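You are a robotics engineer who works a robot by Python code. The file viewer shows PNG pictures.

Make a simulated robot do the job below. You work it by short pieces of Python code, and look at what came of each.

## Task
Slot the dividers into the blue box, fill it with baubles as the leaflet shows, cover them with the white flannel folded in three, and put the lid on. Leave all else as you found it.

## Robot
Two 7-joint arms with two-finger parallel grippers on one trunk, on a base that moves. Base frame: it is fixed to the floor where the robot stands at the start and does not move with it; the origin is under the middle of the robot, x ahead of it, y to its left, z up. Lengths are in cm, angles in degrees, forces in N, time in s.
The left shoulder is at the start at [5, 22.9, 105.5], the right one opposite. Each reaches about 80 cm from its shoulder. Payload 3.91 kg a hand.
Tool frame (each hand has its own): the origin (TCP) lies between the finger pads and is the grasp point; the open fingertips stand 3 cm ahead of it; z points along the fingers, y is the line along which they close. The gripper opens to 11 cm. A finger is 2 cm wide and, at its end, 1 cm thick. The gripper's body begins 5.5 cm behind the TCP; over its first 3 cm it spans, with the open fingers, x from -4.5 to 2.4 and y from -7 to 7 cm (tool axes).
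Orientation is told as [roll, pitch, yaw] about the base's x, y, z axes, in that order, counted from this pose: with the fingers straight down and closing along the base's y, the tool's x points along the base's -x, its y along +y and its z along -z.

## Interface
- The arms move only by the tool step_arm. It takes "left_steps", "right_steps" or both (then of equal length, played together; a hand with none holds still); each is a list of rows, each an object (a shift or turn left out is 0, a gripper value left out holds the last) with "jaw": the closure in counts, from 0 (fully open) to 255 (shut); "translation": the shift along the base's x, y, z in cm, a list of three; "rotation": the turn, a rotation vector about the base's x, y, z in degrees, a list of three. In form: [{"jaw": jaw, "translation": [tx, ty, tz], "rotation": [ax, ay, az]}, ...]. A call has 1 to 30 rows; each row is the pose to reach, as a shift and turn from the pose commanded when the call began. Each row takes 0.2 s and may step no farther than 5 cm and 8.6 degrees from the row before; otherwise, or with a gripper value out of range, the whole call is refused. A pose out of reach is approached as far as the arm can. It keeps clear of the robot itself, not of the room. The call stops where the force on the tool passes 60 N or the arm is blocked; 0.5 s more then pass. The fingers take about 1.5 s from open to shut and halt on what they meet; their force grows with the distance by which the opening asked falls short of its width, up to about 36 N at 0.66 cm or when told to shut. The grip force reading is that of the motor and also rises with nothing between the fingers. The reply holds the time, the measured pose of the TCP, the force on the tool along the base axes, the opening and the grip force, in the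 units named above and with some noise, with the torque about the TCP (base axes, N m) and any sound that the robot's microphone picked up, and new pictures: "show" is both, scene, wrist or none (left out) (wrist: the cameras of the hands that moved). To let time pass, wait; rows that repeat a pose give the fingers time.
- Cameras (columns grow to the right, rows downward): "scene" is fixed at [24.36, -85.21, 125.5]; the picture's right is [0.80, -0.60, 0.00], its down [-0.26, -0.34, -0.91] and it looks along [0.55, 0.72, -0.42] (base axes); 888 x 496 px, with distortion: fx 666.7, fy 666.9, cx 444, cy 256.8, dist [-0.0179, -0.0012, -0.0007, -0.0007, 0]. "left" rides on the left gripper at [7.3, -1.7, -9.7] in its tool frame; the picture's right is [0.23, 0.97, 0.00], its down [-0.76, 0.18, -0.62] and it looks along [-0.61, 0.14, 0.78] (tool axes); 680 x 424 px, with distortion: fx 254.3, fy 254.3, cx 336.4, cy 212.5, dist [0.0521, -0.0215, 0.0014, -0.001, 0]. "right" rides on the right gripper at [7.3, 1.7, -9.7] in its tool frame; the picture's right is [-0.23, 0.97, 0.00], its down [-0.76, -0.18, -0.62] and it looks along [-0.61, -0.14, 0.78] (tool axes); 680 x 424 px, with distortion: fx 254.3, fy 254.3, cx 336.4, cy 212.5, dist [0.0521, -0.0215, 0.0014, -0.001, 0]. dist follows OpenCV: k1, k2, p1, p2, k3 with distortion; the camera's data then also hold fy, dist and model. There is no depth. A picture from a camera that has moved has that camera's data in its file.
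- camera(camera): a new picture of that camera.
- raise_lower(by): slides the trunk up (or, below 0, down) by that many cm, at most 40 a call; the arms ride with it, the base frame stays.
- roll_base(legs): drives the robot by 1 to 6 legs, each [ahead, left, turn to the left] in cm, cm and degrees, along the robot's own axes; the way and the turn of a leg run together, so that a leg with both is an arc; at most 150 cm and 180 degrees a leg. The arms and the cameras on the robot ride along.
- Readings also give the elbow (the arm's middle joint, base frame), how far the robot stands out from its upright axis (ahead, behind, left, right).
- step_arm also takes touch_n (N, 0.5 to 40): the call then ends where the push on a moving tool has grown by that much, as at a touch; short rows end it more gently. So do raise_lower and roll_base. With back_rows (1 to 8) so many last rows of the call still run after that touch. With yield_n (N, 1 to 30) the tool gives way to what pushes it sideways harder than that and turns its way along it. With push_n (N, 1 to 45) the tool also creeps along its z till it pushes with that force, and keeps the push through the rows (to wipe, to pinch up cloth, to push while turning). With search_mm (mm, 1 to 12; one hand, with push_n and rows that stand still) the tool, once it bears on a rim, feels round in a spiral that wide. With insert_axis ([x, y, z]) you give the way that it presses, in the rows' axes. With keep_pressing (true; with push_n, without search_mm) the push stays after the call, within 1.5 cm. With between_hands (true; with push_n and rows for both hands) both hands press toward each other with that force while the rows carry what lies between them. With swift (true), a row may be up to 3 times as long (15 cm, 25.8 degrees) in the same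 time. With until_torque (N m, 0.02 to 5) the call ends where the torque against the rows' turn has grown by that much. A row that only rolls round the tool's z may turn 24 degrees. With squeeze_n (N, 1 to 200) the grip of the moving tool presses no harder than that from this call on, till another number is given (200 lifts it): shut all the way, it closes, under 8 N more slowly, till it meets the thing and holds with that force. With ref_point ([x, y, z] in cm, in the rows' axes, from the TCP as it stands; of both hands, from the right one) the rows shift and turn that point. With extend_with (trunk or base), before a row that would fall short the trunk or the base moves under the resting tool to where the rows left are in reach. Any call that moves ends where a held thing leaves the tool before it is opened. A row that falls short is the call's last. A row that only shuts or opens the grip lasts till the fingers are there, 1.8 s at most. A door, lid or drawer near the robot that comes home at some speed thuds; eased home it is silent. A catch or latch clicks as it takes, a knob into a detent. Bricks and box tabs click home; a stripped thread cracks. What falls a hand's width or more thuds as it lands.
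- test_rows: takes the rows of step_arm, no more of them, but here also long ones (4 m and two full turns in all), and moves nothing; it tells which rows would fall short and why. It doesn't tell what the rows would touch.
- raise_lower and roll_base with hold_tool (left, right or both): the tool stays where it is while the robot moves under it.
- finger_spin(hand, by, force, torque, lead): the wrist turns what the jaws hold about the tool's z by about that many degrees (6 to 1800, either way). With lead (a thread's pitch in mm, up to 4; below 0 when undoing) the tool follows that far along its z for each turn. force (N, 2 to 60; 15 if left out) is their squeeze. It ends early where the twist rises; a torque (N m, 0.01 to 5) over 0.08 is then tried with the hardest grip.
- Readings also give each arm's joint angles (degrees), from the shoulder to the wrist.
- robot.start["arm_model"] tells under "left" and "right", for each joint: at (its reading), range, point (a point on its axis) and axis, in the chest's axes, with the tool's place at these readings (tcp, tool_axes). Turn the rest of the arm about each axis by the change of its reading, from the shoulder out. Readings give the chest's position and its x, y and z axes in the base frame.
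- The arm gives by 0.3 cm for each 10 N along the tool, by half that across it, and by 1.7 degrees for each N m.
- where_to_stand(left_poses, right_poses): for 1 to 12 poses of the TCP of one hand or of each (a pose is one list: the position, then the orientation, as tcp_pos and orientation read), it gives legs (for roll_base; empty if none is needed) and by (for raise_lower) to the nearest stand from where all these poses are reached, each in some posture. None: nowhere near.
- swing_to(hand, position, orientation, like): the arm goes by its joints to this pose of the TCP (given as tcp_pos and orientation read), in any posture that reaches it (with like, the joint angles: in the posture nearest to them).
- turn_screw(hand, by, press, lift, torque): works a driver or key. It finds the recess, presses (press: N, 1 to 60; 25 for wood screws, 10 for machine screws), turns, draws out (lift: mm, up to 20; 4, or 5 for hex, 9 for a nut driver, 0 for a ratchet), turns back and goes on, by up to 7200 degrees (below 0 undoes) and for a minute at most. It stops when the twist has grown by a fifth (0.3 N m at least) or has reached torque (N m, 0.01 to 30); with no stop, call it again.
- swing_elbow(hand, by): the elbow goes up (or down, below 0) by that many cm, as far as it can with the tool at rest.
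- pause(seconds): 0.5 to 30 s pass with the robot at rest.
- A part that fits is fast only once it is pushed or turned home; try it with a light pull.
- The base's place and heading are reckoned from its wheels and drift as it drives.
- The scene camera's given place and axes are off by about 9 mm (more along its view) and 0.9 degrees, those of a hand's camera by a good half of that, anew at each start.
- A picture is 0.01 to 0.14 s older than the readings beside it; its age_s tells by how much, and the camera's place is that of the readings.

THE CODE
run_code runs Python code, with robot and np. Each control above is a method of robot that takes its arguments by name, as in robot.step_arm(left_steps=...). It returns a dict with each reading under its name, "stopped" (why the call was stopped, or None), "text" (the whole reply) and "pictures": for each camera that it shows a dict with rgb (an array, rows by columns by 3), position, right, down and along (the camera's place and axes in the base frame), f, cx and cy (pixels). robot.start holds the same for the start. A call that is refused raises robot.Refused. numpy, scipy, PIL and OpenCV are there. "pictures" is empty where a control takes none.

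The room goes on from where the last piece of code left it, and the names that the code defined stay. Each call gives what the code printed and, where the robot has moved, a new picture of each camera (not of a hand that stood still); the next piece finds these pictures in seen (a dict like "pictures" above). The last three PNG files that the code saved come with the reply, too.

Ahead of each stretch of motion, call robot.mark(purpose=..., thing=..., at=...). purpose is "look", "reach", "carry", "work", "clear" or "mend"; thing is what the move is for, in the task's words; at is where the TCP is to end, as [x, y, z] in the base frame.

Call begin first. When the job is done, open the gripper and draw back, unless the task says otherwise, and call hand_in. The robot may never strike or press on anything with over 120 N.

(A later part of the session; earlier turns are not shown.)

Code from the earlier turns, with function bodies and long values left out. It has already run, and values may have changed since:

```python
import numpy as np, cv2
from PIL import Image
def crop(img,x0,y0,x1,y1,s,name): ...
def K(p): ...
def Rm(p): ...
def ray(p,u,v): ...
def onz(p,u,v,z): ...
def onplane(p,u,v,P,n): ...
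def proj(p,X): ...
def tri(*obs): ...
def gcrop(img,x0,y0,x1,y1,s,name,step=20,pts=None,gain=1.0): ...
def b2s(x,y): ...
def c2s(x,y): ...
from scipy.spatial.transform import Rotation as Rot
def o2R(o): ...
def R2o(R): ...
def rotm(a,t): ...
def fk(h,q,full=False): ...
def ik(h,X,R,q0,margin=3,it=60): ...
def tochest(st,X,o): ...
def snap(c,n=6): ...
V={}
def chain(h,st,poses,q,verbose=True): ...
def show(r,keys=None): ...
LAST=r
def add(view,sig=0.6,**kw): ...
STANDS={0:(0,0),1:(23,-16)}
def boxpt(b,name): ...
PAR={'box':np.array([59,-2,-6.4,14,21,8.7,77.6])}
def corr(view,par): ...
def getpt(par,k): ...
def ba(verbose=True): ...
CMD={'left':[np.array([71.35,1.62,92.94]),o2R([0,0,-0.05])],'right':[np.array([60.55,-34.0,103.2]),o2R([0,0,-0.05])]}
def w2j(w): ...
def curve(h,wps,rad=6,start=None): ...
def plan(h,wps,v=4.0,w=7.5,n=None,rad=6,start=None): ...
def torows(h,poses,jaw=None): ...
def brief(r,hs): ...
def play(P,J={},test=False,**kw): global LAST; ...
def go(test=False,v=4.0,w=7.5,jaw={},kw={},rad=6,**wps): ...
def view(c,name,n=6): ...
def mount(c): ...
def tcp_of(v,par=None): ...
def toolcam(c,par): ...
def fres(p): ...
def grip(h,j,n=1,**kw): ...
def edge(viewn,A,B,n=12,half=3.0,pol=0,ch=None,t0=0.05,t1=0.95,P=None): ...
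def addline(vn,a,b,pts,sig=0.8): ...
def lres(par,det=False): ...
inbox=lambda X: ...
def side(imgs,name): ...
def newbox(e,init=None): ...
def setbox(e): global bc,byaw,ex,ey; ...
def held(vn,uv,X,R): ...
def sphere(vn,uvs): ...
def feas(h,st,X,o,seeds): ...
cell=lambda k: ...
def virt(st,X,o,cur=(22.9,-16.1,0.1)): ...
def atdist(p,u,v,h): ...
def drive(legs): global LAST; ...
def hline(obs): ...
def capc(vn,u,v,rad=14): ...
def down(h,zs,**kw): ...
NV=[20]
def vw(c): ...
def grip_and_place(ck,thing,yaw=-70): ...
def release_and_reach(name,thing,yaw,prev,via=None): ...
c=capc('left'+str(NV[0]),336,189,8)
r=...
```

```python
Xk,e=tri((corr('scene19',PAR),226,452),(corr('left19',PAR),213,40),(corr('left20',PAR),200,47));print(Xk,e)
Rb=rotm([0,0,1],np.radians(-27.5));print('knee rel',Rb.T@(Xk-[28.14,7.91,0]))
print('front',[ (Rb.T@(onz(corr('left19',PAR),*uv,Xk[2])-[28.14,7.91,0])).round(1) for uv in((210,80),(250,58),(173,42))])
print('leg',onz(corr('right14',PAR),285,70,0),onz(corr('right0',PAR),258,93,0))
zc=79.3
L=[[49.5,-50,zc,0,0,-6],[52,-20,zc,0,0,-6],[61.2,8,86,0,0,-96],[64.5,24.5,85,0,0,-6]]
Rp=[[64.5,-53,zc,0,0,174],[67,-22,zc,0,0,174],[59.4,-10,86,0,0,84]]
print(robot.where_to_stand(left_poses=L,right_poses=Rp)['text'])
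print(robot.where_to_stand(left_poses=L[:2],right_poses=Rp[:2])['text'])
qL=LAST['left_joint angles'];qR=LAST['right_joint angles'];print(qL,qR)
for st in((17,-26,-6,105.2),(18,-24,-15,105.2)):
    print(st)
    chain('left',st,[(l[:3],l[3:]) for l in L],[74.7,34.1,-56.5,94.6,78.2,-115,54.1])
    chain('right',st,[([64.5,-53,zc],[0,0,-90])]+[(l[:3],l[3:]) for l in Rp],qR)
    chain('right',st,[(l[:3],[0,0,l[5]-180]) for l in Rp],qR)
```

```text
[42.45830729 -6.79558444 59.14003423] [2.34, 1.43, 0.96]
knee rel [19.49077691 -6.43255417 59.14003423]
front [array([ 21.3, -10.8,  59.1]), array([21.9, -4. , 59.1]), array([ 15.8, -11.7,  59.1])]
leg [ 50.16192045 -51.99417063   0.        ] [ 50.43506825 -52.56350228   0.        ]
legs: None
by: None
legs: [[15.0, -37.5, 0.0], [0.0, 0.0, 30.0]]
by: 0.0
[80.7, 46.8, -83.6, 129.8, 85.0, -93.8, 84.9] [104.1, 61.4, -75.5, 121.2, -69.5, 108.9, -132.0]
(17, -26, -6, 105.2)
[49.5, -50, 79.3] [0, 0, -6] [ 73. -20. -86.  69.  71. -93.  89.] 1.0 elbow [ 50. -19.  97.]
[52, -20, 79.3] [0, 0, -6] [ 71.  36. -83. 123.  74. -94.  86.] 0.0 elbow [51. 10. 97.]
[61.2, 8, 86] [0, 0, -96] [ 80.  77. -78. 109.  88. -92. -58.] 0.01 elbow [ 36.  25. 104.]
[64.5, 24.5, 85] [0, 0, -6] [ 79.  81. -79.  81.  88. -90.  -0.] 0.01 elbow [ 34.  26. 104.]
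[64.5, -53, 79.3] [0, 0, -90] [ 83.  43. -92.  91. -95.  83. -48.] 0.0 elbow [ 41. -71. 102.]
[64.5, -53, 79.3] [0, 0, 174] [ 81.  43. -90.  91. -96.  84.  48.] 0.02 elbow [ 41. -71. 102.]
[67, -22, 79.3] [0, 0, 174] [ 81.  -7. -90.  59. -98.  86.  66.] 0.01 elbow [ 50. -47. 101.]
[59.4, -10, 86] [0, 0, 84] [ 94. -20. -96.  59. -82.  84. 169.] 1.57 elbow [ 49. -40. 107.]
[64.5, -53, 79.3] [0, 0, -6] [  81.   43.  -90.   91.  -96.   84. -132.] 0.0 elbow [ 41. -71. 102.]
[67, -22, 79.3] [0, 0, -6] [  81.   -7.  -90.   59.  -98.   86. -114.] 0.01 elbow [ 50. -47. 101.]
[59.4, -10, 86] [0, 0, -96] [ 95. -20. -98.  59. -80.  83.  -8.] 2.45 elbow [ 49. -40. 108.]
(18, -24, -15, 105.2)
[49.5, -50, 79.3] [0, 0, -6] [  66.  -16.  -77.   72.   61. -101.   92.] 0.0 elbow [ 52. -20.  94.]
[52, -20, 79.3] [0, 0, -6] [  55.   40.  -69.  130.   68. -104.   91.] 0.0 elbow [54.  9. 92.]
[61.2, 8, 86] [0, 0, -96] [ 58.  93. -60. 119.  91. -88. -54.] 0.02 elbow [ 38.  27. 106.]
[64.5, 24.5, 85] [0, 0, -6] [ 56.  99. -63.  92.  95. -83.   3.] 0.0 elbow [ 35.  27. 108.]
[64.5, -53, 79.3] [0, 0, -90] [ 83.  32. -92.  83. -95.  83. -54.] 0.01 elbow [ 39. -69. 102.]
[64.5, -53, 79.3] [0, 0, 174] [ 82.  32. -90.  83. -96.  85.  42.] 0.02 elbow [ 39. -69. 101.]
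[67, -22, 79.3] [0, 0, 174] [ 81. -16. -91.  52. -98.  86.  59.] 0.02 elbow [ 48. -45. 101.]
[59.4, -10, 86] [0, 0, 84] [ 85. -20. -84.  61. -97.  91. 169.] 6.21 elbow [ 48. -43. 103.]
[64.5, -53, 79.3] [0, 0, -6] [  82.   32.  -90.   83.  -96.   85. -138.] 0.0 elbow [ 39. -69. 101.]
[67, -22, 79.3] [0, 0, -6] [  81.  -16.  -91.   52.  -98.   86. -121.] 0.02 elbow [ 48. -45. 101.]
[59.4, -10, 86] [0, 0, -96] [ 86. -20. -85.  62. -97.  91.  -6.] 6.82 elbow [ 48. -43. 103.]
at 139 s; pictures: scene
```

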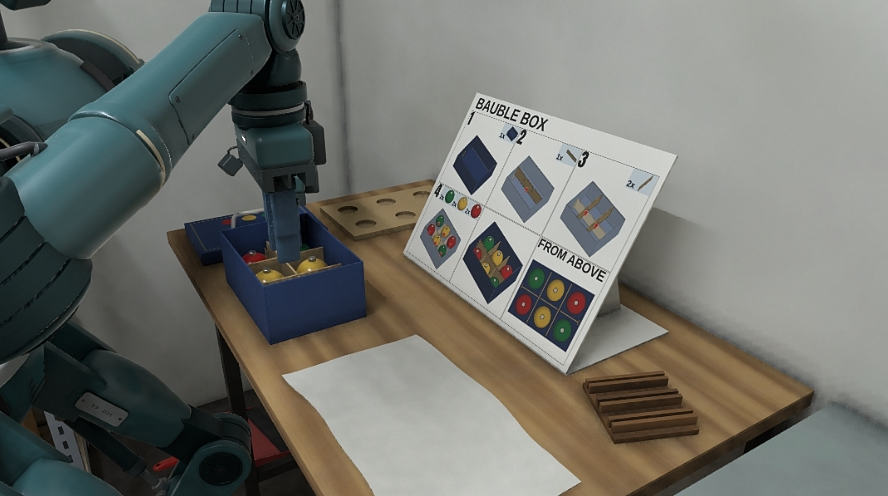

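```python
X0=CMD['left'][0].copy()
robot.mark(purpose='clear',thing='green bauble',at=[62,4,97])
grip('left',w2j(1.8))
r=go(left=[([X0[0],X0[1],92],None,3),([62,4,97],[0,0,-28])])
view('left','left40');view('scene','scene40')
def vplay(st,LP,RP):
    cur=(LAST['chest position'][0],LAST['chest position'][1],np.degrees(np.arctan2(LAST['chest axes'][0][1],LAST['chest axes'][0][0])))
    def vv(X,o):
        Rb=rotm([0,0,1],np.radians(cur[2]-st[2]));return Rb@(np.array(X,float)-[st[0],st[1],0])+[cur[0],cur[1],0],Rb@(np.array(o) if np.ndim(o)==2 else o2R(o))
    P={}
    if LP:P['left']=[vv(*a) for a in LP]
    if RP:P['right']=[vv(*a) for a in RP]
    return play(P,test=True)
for st in((19,-25,-4),(19,-27,-4),(20,-26,0),(18,-28,-6),(21,-27,-8)):
    print(st)
    LP=[([52,-20,95],[0,0,-6]),([49.4,-51,85],[0,0,-6]),([49.4,-51,79.2],[0,0,-6]),([50.4,-40,87],[0,0,-6]),([51.3,-30,79.5],[-30,0,-6])]
    RP=[([62,-54,95],[0,0,-96]),([64.4,-53,85],[0,0,174]),([64.4,-53,79.2],[0,0,174]),([65.4,-42,87],[0,0,174]),([66.3,-32,79.5],[30,0,174])]
    vplay(st,LP,RP)
```

```text
t 139.8 stopped: None
  left [64.54, 5.72, 84.54] [0.1, 0.1, -25.1] F [-0.6, 0.0, -0.1] T [0.01, 0.0, 0.01] w 1.85 g 0.1 q [80.7, 46.8, -83.6, 129.8, 85.0, -93.8, 84.9] el [73.08, 34.21, 101.59]
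  > left joints allow a turn about the tool's z of: [250.0, -90.0]
t 141.5 stopped: None
  left [61.93, 3.66, 97.22] [0.1, 0.2, -27.9] F [0.1, -0.1, 0.7] T [-0.02, -0.02, -0.03] w 1.85 g 0.0 q [97.9, 39.2, -75.2, 126.4, 107.2, -102.1, 89.5] el [73.86, 30.57, 109.3]
  > left joints allow a turn about the tool's z of: [260.0, -90.0]
(19, -25, -4)
left hand would fall short: row 2, 3 (row 2: joint 2 at its end (1 is at the shoulder); short by 2.8 cm and 0.0 degrees; another posture of the arm reaches the last pose; with extend_with the robot looks for a place from which the rows are in reach)
right hand would fall short: row 2, 3, 4, 5 (row 2: joint 7 at its end (1 is at the shoulder); short by 5.2 cm and 137.0 degrees; another posture of the arm reaches the last pose; with extend_with the robot looks for a place from which the rows are in reach)
(19, -27, -4)
left hand would fall short: row 2, 3 (row 2: joint 2 at its end (1 is at the shoulder); short by 0.7 cm and 0.0 degrees; another posture of the arm reaches the last pose; with extend_with the robot looks for a place from which the rows are in reach)
right hand would fall short: row 2, 3, 4, 5 (row 2: joint 7 at its end (1 is at the shoulder); short by 5.1 cm and 134.0 degrees; another posture of the arm reaches the last pose; with extend_with the robot looks for a place from which the rows are in reach)
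(20, -26, 0)
left hand would fall short: row 2, 3, 4 (row 2: joint 2 at its end (1 is at the shoulder); short by 4.2 cm and 0.0 degrees; another posture of the arm reaches the last pose; with extend_with the robot looks for a place from which the rows are in reach)
right hand would fall short: row 2, 3, 4, 5 (row 2: joint 7 at its end (1 is at the shoulder); short by 5.1 cm and 133.0 degrees; another posture of the arm reaches the last pose; with extend_with the robot looks for a place from which the rows are in reach)
(18, -28, -6)
right hand would fall short: row 2, 3, 4, 5 (row 2: joint 7 at its end (1 is at the shoulder); short by 5.1 cm and 135.0 degrees; another posture of the arm reaches the last pose; with extend_with the robot looks for a place from which the rows are in reach)
(21, -27, -8)
right hand would fall short: row 2, 3, 4, 5 (row 2: joint 7 at its end (1 is at the shoulder); short by 5.1 cm and 133.0 degrees; another posture of the arm reaches the last pose; with extend_with the robot looks for a place from which the rows are in reach)
at 141 s; pictures: scene, left
```

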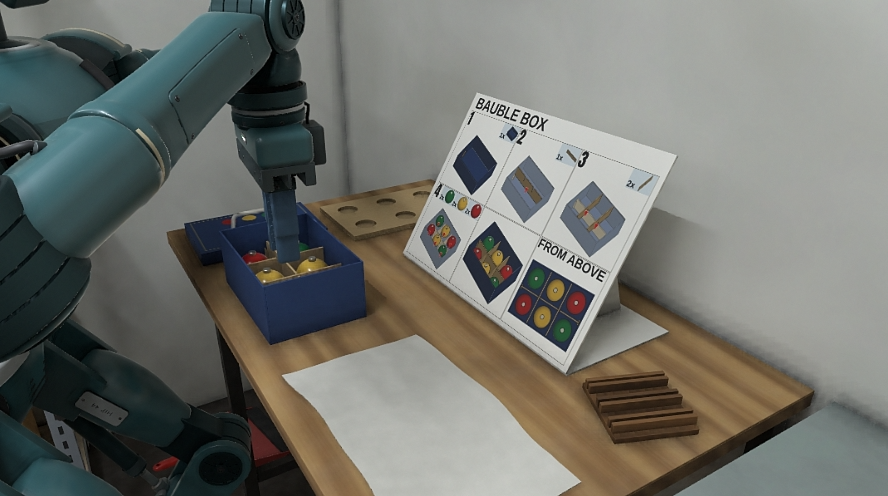

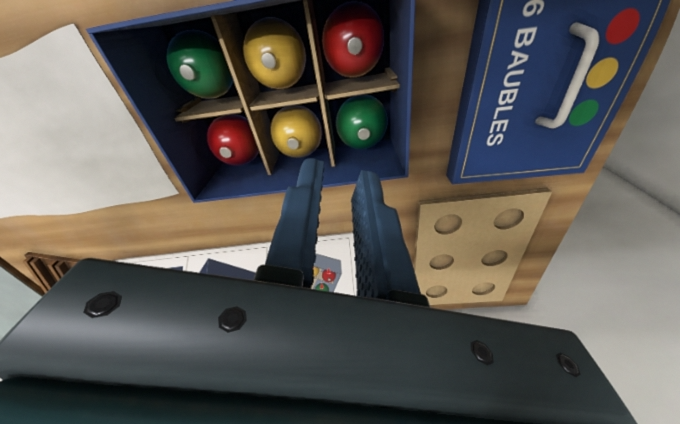

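```python
def torows(h,poses,jaw=None):
    X0,Rc=CMD[h];rows=[];prev=np.zeros(3)
    for i,(X,R_) in enumerate(poses):
        rv=np.degrees(Rot.from_matrix(R_@Rc.T).as_rotvec());n=np.linalg.norm(rv)
        if n>90:
            alt=rv*(1-360/n)
            if np.linalg.norm(alt-prev)<np.linalg.norm(rv-prev):rv=alt
        prev=rv
        r={'translation':[float(a) for a in X-X0],'rotation':[float(a) for a in rv]}
        j=jaw[i] if isinstance(jaw,(list,np.ndarray)) else jaw
        if j is not None:r['jaw']=int(j)
        rows.append(r)
    return rows
for st in((18,-28,-6),(20,-28,-6),(21,-27,-8)):
    print(st)
    LP=[([52,-20,95],[0,0,-6]),([50,-30,92],[0,0,-6]),([49.4,-51,85],[0,0,-6]),([49.4,-51,79.2],[0,0,-6]),([50.4,-40,87],[0,0,-6]),([51.3,-30,79.5],[-30,0,-6]),([52.3,-19,79.2],[0,0,-6]),([50.3,-41,79.5],[30,0,-6])]
    RP=[([62,-54,95],[0,0,-96]),([65,-54,90],[0,0,-170]),([64.4,-53,85],[0,0,174]),([64.4,-53,79.2],[0,0,174]),([65.4,-42,87],[0,0,174]),([66.3,-32,79.5],[30,0,174]),([67.3,-21,79.2],[0,0,174]),([65.3,-43,79.5],[-30,0,174])]
    vplay(st,LP,RP)
```

```text
(18, -28, -6)
every row is in reach
(20, -28, -6)
every row is in reach
(21, -27, -8)
every row is in reach
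at 141 s; pictures: scene
```

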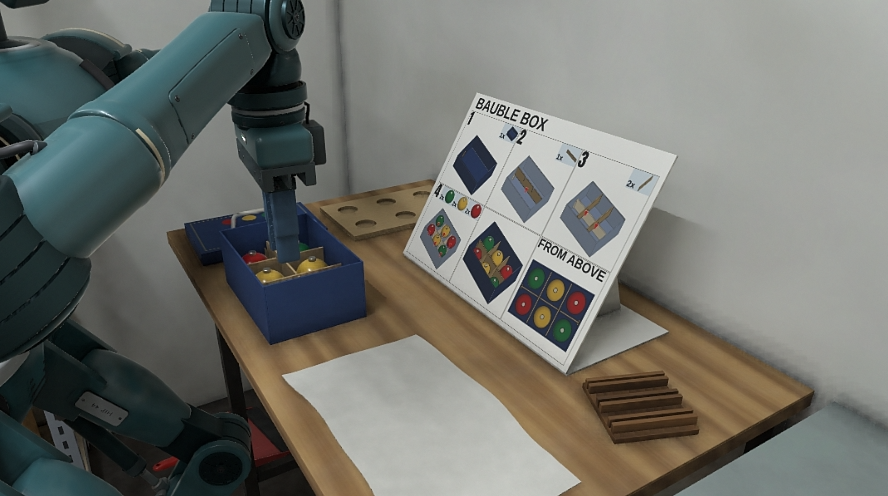

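```python
robot.mark(purpose='reach',thing='white flannel',at=[53,-18,97])
r=drive([[2.4,-36.45,21.5]])
STANDS[3]=(20,-27.5);CUR=3
view('right','right41');view('left','left41');view('scene','scene41')
gcrop(V['left41'],0,0,680,290,2,'a.png',step=20);gcrop(V['right41'],0,0,680,290,2,'b.png',step=20)
```

```text
stopped: None
  time: 145.2
  left_tcp_pos: [53.09, -19.21, 97.15]
  left_orientation: [0.2, 0.2, -7.0]
  left_ft_force: [0.3, -0.5, -0.3]
  left_ft_torque: [0.01, 0.0, 0.02]
  left_width: 1.85
  left_grasp_force: 0.1
  left_joint angles: [97.8, 39.2, -75.2, 126.5, 107.1, -102.0, 89.5]
  left_elbow: [54.49, 9.76, 109.71]
  right_tcp_pos: [51.81, -55.86, 101.15]
  right_orientation: [0.0, -0.1, 9.4]
  right_ft_force: [-0.7, 0.7, 0.1]
  right_ft_torque: [-0.05, -0.02, -0.01]
  right_width: 2.19
  right_grasp_force: 0.0
  right_joint angles: [103.9, 61.5, -75.6, 121.3, -69.7, 108.7, -132.1]
  right_elbow: [34.9, -78.41, 109.98]
  trunk travel left (down, up): [-27.4, 22.9]
  robot x, y, heading: [20.05, -27.3, -6.6]
  stands out: [39.7, 29.5, 47.5, 55.7]
  chest position: [20.0, -27.19, 105.37]
  chest axes: [[0.9933, -0.1155, 0.0001], [0.1155, 0.9933, -0.0003], [-0.0001, 0.0004, 1.0]]
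at 145 s; pictures: scene, right, left, a.png, b.png
```

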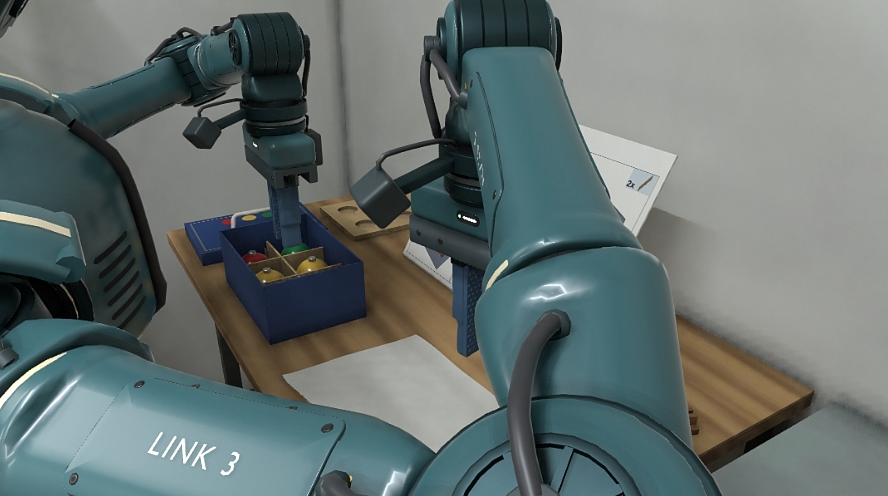

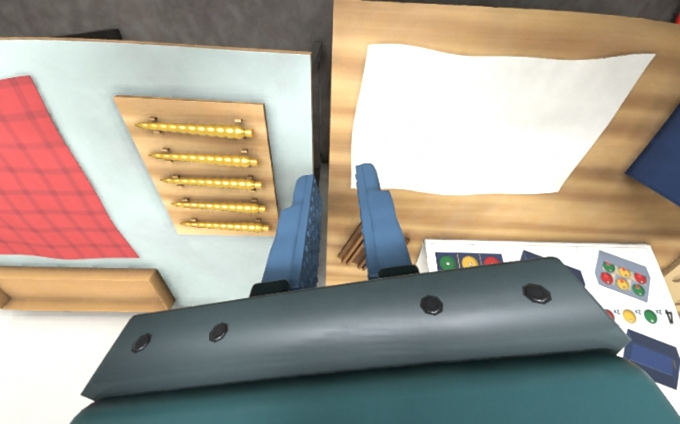

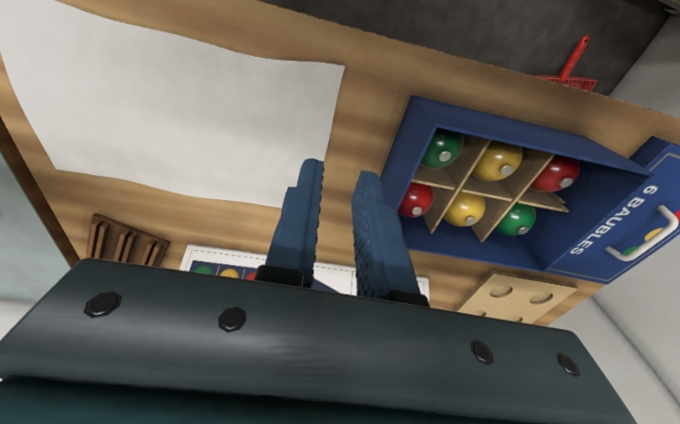

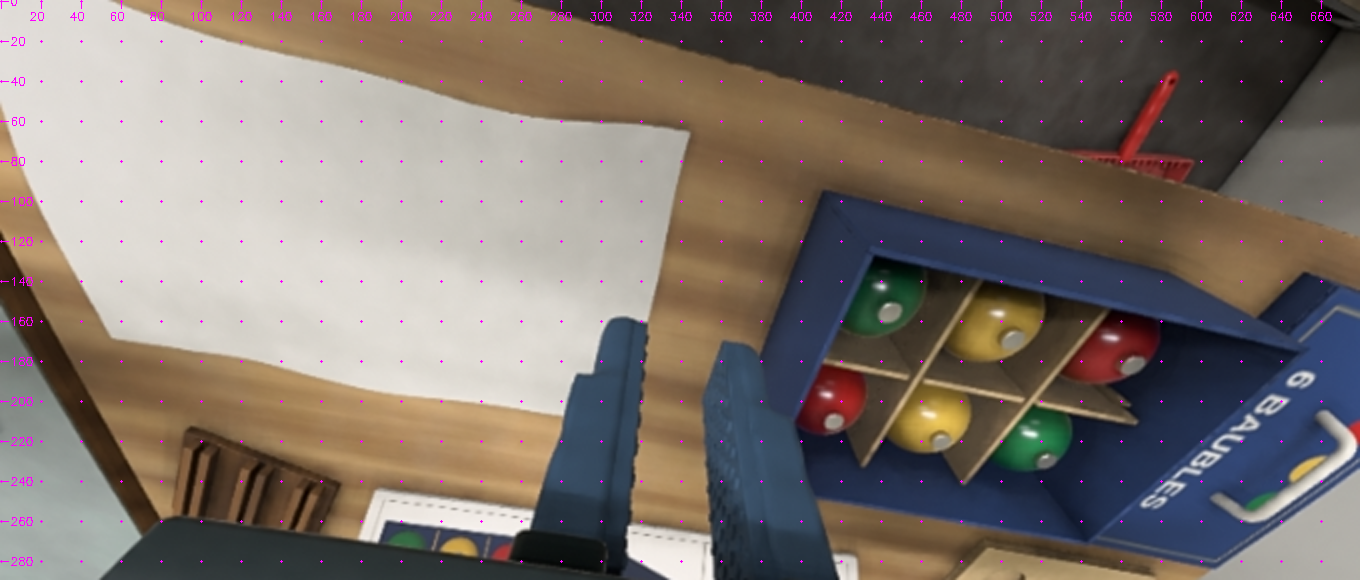

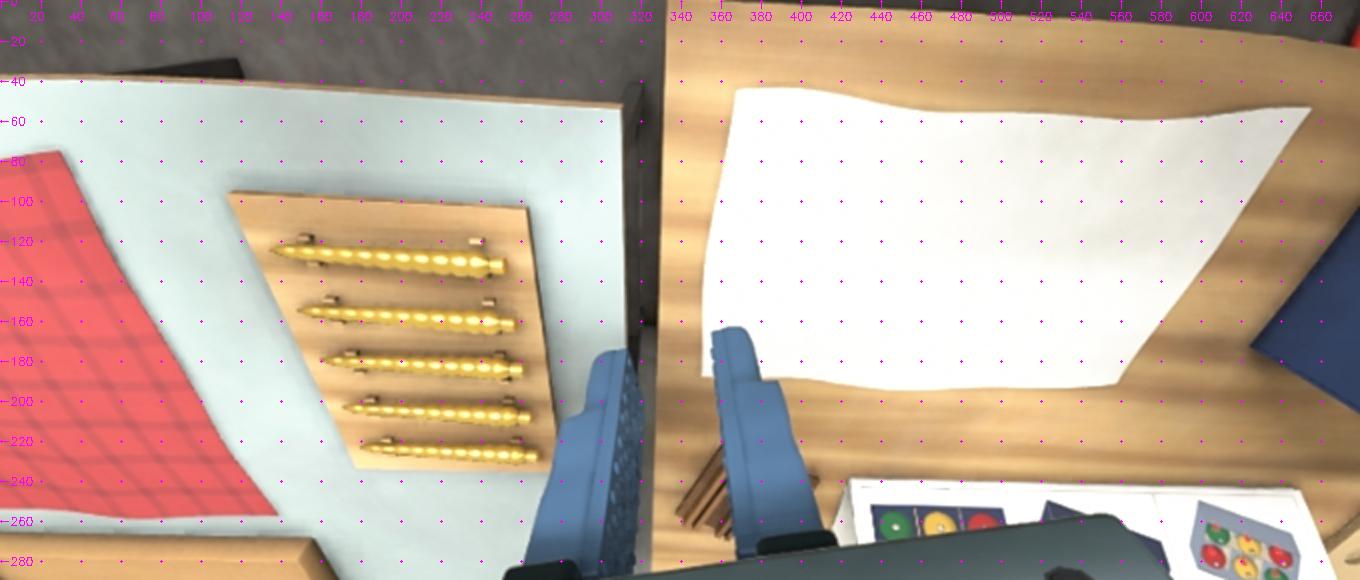

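```python
add('left41',cNL=(344.3,65),cFR=(55,168.3),CNRb=(411.5,94.5),CNRt=(434,122.3),CNLt=(651,174.5),CNLb=(583,135),lidNRl=(668.5,153),sig=0.8)
add('right41',cNR=(367,44),cNL=(655,53),cFL=(558.5,190.7),cFR=(350.3,187.3),CFRb=(624.7,172.5),leafL=(649,244),sig=0.8)
ba(['box','pose_C','st','p_c','p_lid']);setbox('C')
def top(vns,name,x0=40,x1=78,y0=-62,y1=-8,z=76.3,s=22,pts=[],gain=1.0):
    ims=[]
    for vn in ([vns] if isinstance(vns,str) else vns):
        p=corr(vn,PAR);ys=y1-(np.arange(int((y1-y0)*s))+.5)/s;xs=x1-(np.arange(int((x1-x0)*s))+.5)/s
        Y,X=np.meshgrid(ys,xs);W=np.stack([X,Y,np.full_like(X,z)],-1).reshape(-1,3)
        c=(W-p['position'])@Rm(p).T;xn=c[:,:2]/np.maximum(c[:,2:],1e-3);r2=(xn**2).sum(1);k1,k2,p1,p2,_=p['dist'];f=1+k1*r2+k2*r2**2
        u=(xn[:,0]*f+2*p1*xn[:,0]*xn[:,1]+p2*(r2+2*xn[:,0]**2))*p['f']+p['cx'];v=(xn[:,1]*f+p1*(r2+2*xn[:,1]**2)+2*p2*xn[:,0]*xn[:,1])*p['fy']+p['cy']
        u[(r2>3)|(c[:,2]<0)]=-100
        im=cv2.remap(p['rgb'],u.reshape(X.shape).astype(np.float32),v.reshape(X.shape).astype(np.float32),cv2.INTER_CUBIC)
        im=(255*(im/255.)**(1/gain)).astype(np.uint8)
        for x in range(int(np.ceil(x0/5)*5),int(x1)+1,5):
            cv2.putText(im,str(x),(2,int((x1-x)*s)+4),0,0.45,(255,0,255),1)
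            for y in range(int(np.ceil(y0/5)*5),int(y1)+1,5):cv2.drawMarker(im,(int((y1-y)*s),int((x1-x)*s)),(255,0,255),cv2.MARKER_CROSS,5,1)
        for y in range(int(np.ceil(y0/5)*5),int(y1)+1,5):cv2.putText(im,str(y),(int((y1-y)*s)-14,14),0,0.45,(255,0,255),1)
        for q in pts:cv2.drawMarker(im,(int((y1-q[1])*s),int((x1-q[0])*s)),(0,160,0),cv2.MARKER_TILTED_CROSS,11,2)
        ims.append(im)
    Image.fromarray(np.vstack(ims)).save(name)
top('right41','a.png',pts=[PAR['p_'+k] for k in('cNL','cFL','cFR','cNR')])
top('left41','b.png',gain=0.5)
```

```text
rms px 0.39 [('left14', 'kR1', [-0.2, -3.0]), ('left41', 'CNLt', [1.5, -1.1]), ('right1', 's1nb', [0.4, -1.4]), ('right1', 's2nb', [-0.0, -1.4]), ('right12', 'CNLb', [0.4, -1.2]), ('right13', 'cFL', [-1.8, 0.3]), ('right14', 'CNRt', [1.3, 0.1]), ('scene0', 'trayNRt', [-0.0, 1.3])]
box [60.43 -1.43 -5.72 14.4  21.49  8.89 76.11] +- [0.08 0.08 0.13 0.02 0.03 0.03 0.1 ]
st_0 [ 0.36 -0.22  0.28] +- [0.1  0.17 0.13]
p_cFL [ 69.36 -21.1   76.17] +- [0.08 0.08 0.11]
p_cFR [ 66.59 -54.32  76.22] +- [0.1  0.09 0.12]
p_cNL [ 50.27 -18.77  76.17] +- [0.07 0.08 0.11]
p_lidFLl [76.36 29.46 78.41] +- [0.19 0.26 0.21]
p_lidFRl [74.59 16.26 78.39] +- [0.1  0.09 0.11]
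p_lidNRb [53.31 18.3  76.14] +- [0.12 0.11 0.12]
p_lidNRl [54.3  19.06 78.44] +- [0.11 0.1  0.11]
pose_C [60.39 -1.18 -5.74] +- [0.07 0.08 0.13]
st_1 [0.25 0.08 0.16] +- [0.07 0.1  0.1 ]
p_cNR [ 47.55 -51.98  75.9 ] +- [0.09 0.1  0.19]
st_2 [ 0.06 -0.27  0.01] +- [0.09 0.11 0.11]
at 145 s; pictures: a.png, b.png
```

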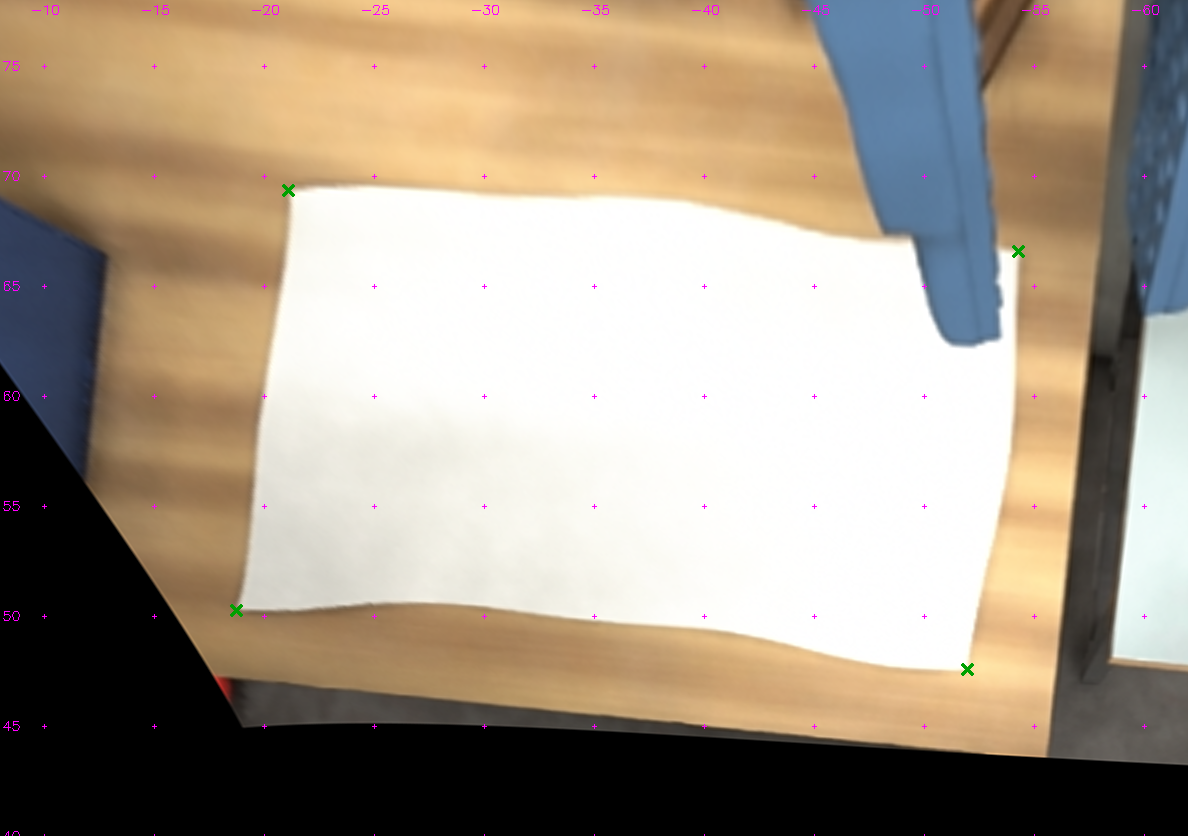

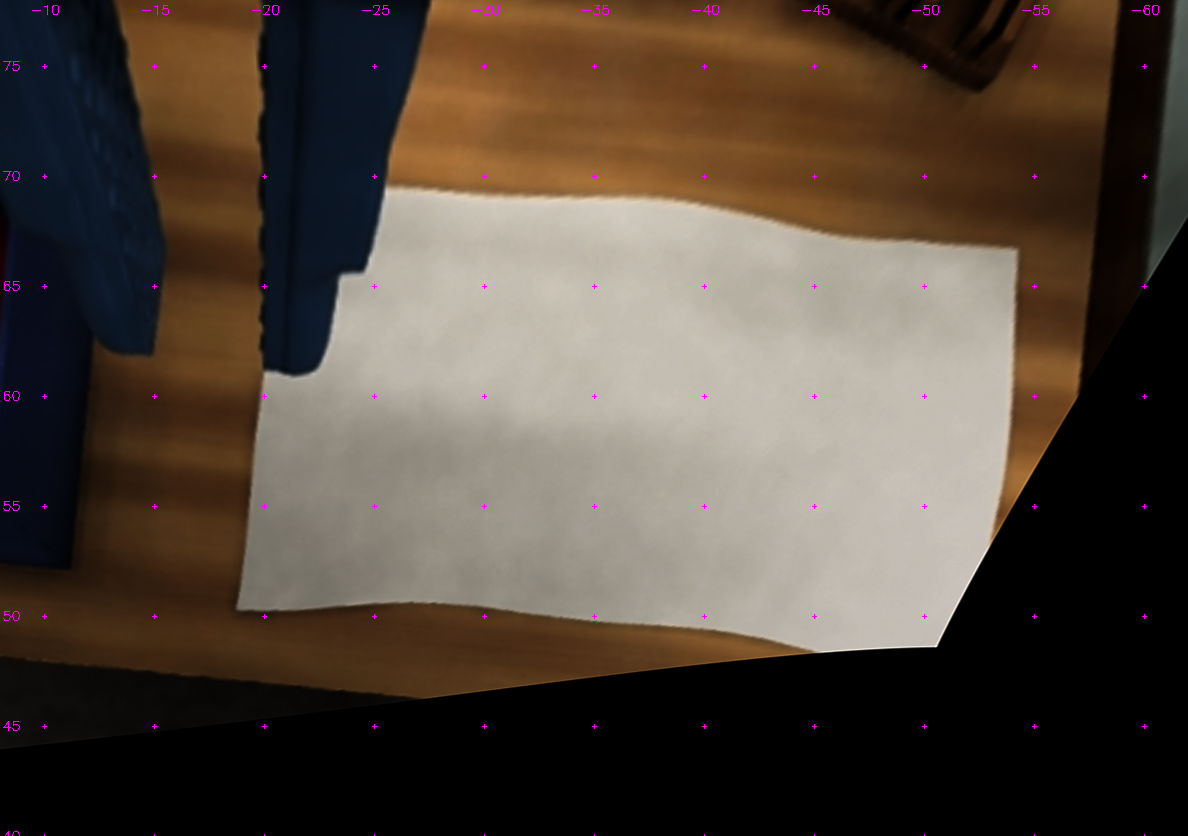

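```python
cu=np.array([0.083,0.9965,0]);cw=np.array([0.9965,-0.083,0]);cyaw=-4.8
eN=np.array([49.7,-52.3,0]);eF=np.array([64.45,-54.25,0])
pN=eN+cu*2.1;pF=eF+cu*2.1;print(pN,pF)
CMD['left']=[np.array([53.1,-19.15,97.1]),o2R([0.1,0.1,-7.0])];CMD['right']=[np.array([51.85,-55.85,101.15]),o2R([0,-0.05,9.4])]
Z=lambda p,z:np.array([p[0],p[1],z])
A=dict(left=[([51.5,-33,94],[0,0,-6],8),(Z(pN,86),[0,0,cyaw],4),(Z(pN,79.9),None)],
       right=[([64,-55,95],[0,0,-70],6),([65.5,-53,88],[0,0,-150],4),(Z(pF,82.5),[0,0,cyaw+180],2),(Z(pF,79.9),None)])
t=go(test=True,w=8.2,**A)
if 'every row' in t['text']:
    robot.mark(purpose='reach',thing='white flannel',at=[pF[0],pF[1],79.2])
    r=go(w=8.2,jaw={'left':w2j(3.0),'right':w2j(3.0)},**A)
    view('right','right42');view('left','left42');view('scene','scene42')
```

```text
[ 49.8743  -50.20735   0.     ] [ 64.6243  -52.15735   0.     ]
every row is in reach
t 151.1 stopped: None
  left [49.87, -50.36, 79.92] [0.0, 0.4, -5.0] F [-0.8, 0.8, -0.9] T [-0.02, 0.01, 0.0] w 3.05 g 0.0 q [84.0, -20.0, -96.7, 74.9, 86.1, -84.0, 97.1] el [54.06, -20.88, 102.32]
  right [64.61, -52.07, 79.91] [0.0, -0.3, 175.4] F [-0.4, 0.0, 0.1] T [0.02, -0.02, -0.01] w 3.01 g 0.0 q [85.3, 43.4, -95.3, 98.1, -94.3, 82.2, 53.0] el [43.46, -73.12, 103.31]
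  > left joints allow a turn about the tool's z of: [270.0, -70.0]
  > right joints allow a turn about the tool's z of: [120.0, -220.0]
at 151 s; pictures: scene, right, left
```

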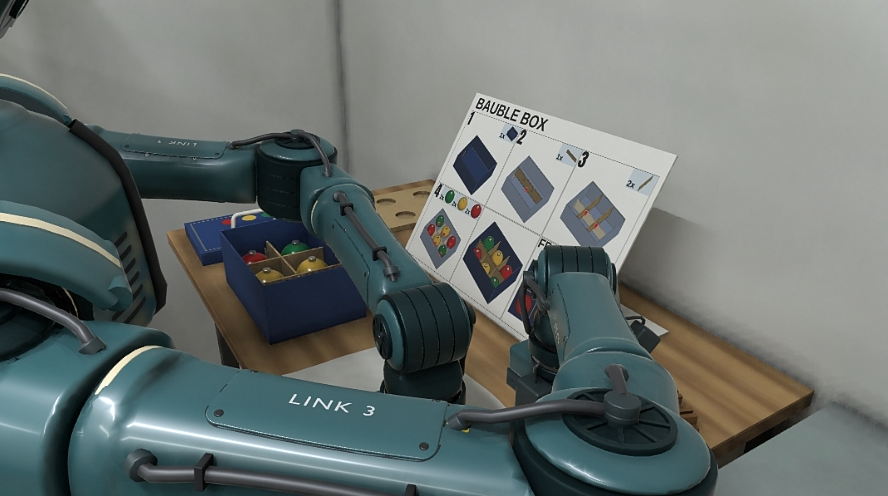

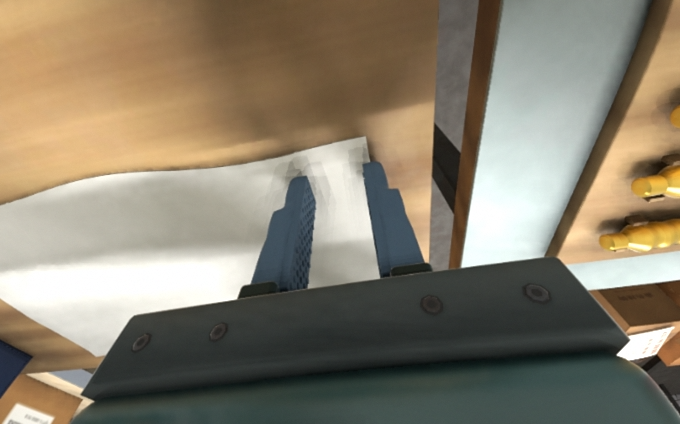

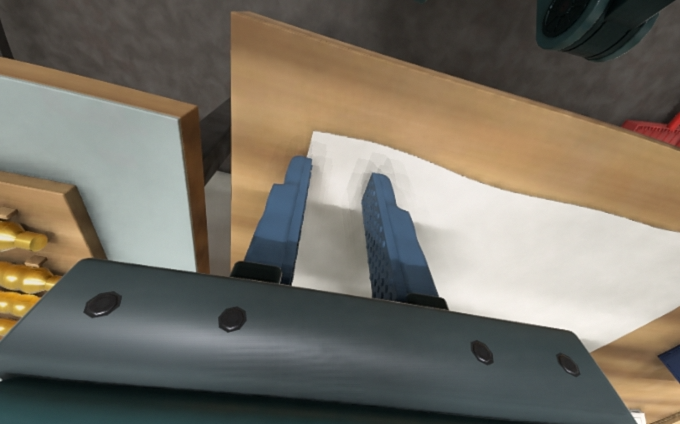

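```python
def still(n,hs=('left','right'),dz=0):
    return {h:[(CMD[h][0]+[0,0,dz],CMD[h][1].copy())]*n for h in hs}
KEEP={h:[CMD[h][0].copy(),CMD[h][1].copy()] for h in CMD}
robot.mark(purpose='work',thing='white flannel',at=[pF[0],pF[1],79.1])
J=[None]*4+[255]*2
r=play(still(6,dz=-0.4),{'left':J,'right':J},push_n=5,squeeze_n=200)
view('right','right43');view('left','left43')
gcrop(V['left43'],240,100,480,290,5,'a.png',step=20);gcrop(V['right43'],200,100,440,290,5,'b.png',step=20)
```

```text
t 157.2 stopped: None
  left [49.9, -50.41, 79.18] [-0.1, 0.3, -5.0] F [0.5, -0.4, 3.8] T [0.0, -0.02, -0.01] w 0.21 g 36.0 q [83.0, -20.2, -97.3, 74.3, 85.4, -83.4, 96.7] el [54.26, -21.02, 101.6]
  right [64.75, -52.28, 79.13] [-0.1, 0.0, 175.3] F [-1.5, -1.1, 7.3] T [-0.04, 0.04, 0.02] w 0.29 g 5.9 q [84.3, 43.4, -95.5, 97.9, -95.3, 81.3, 53.2] el [43.75, -73.22, 102.76]
  > left joints allow a turn about the tool's z of: [270.0, -70.0]
  > right joints allow a turn about the tool's z of: [120.0, -220.0]
  (resynced left )
  (resynced right )
at 157 s; pictures: scene, right, left, a.png, b.png
```

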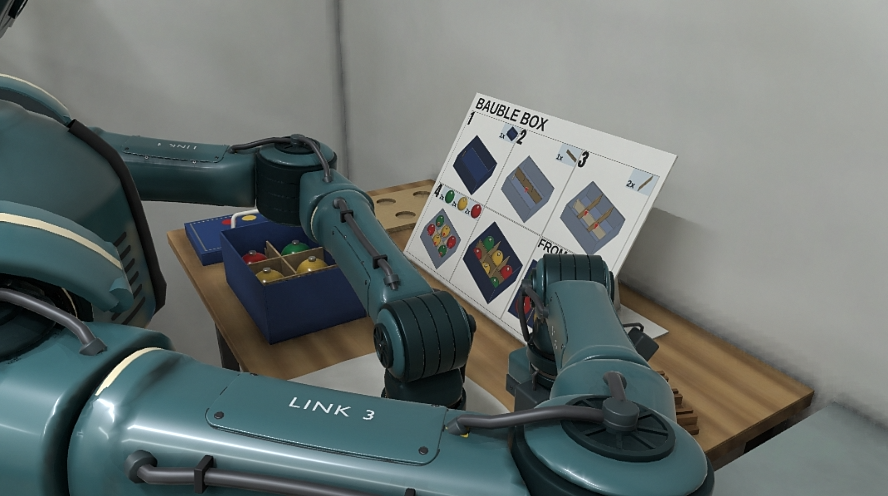

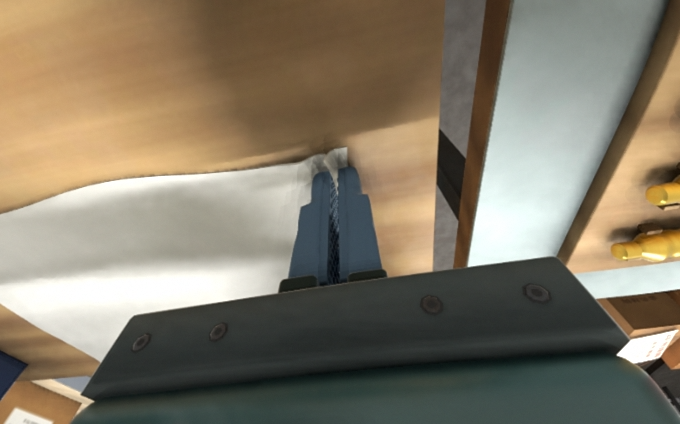

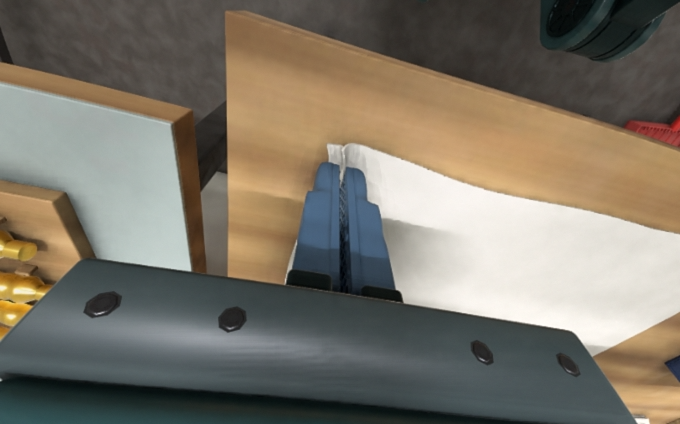

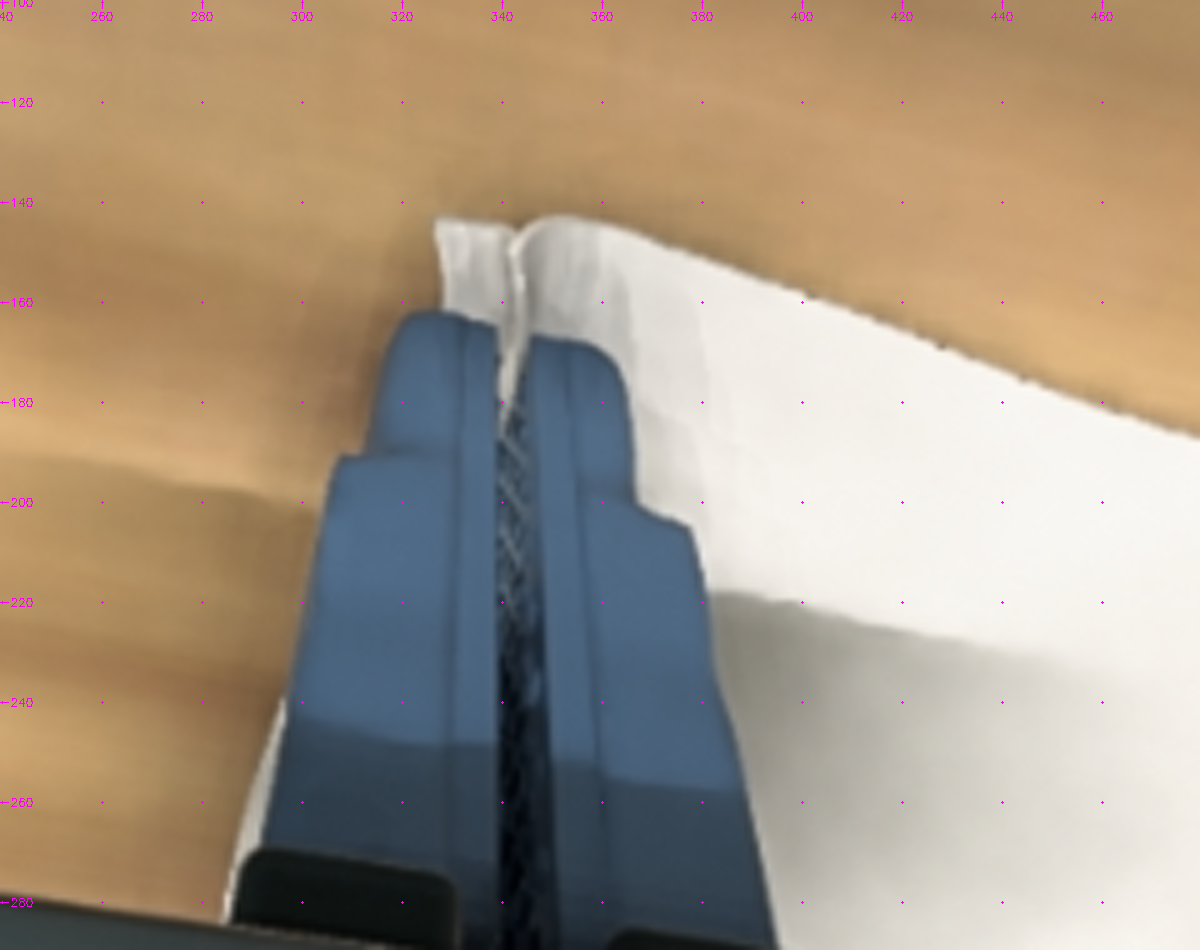

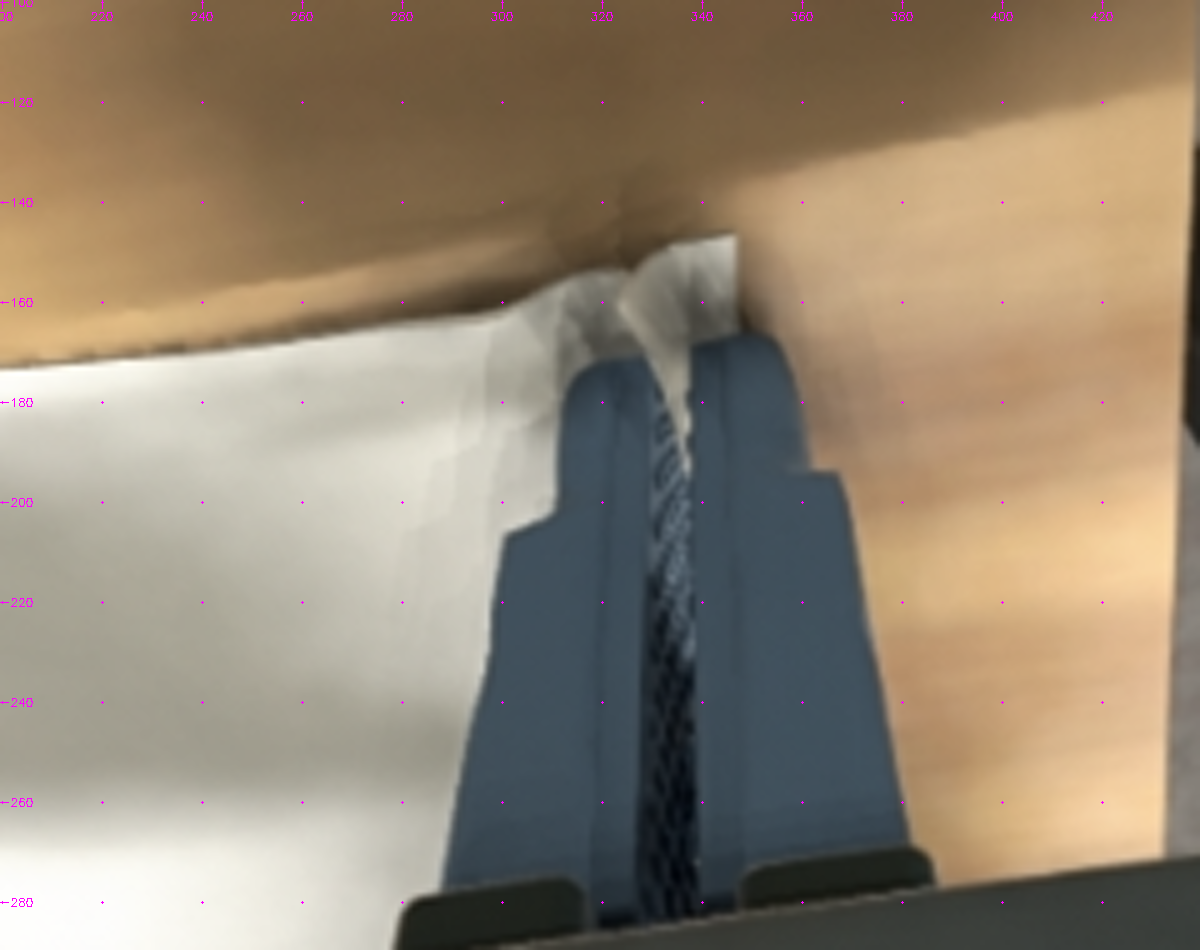

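```python
top(['left42','left43'],'a.png',x0=44,x1=72,s=18);top(['right42','right43'],'b.png',x0=44,x1=72,s=18)
gcrop(V['scene42'],270,320,520,420,3,'c.png');view('scene','scene43');gcrop(V['scene43'],270,320,520,420,3,'d.png');side(['c.png','d.png'],'c.png')
import os;os.remove('d.png')
```

```text
at 157 s; pictures: a.png, b.png, c.png
```

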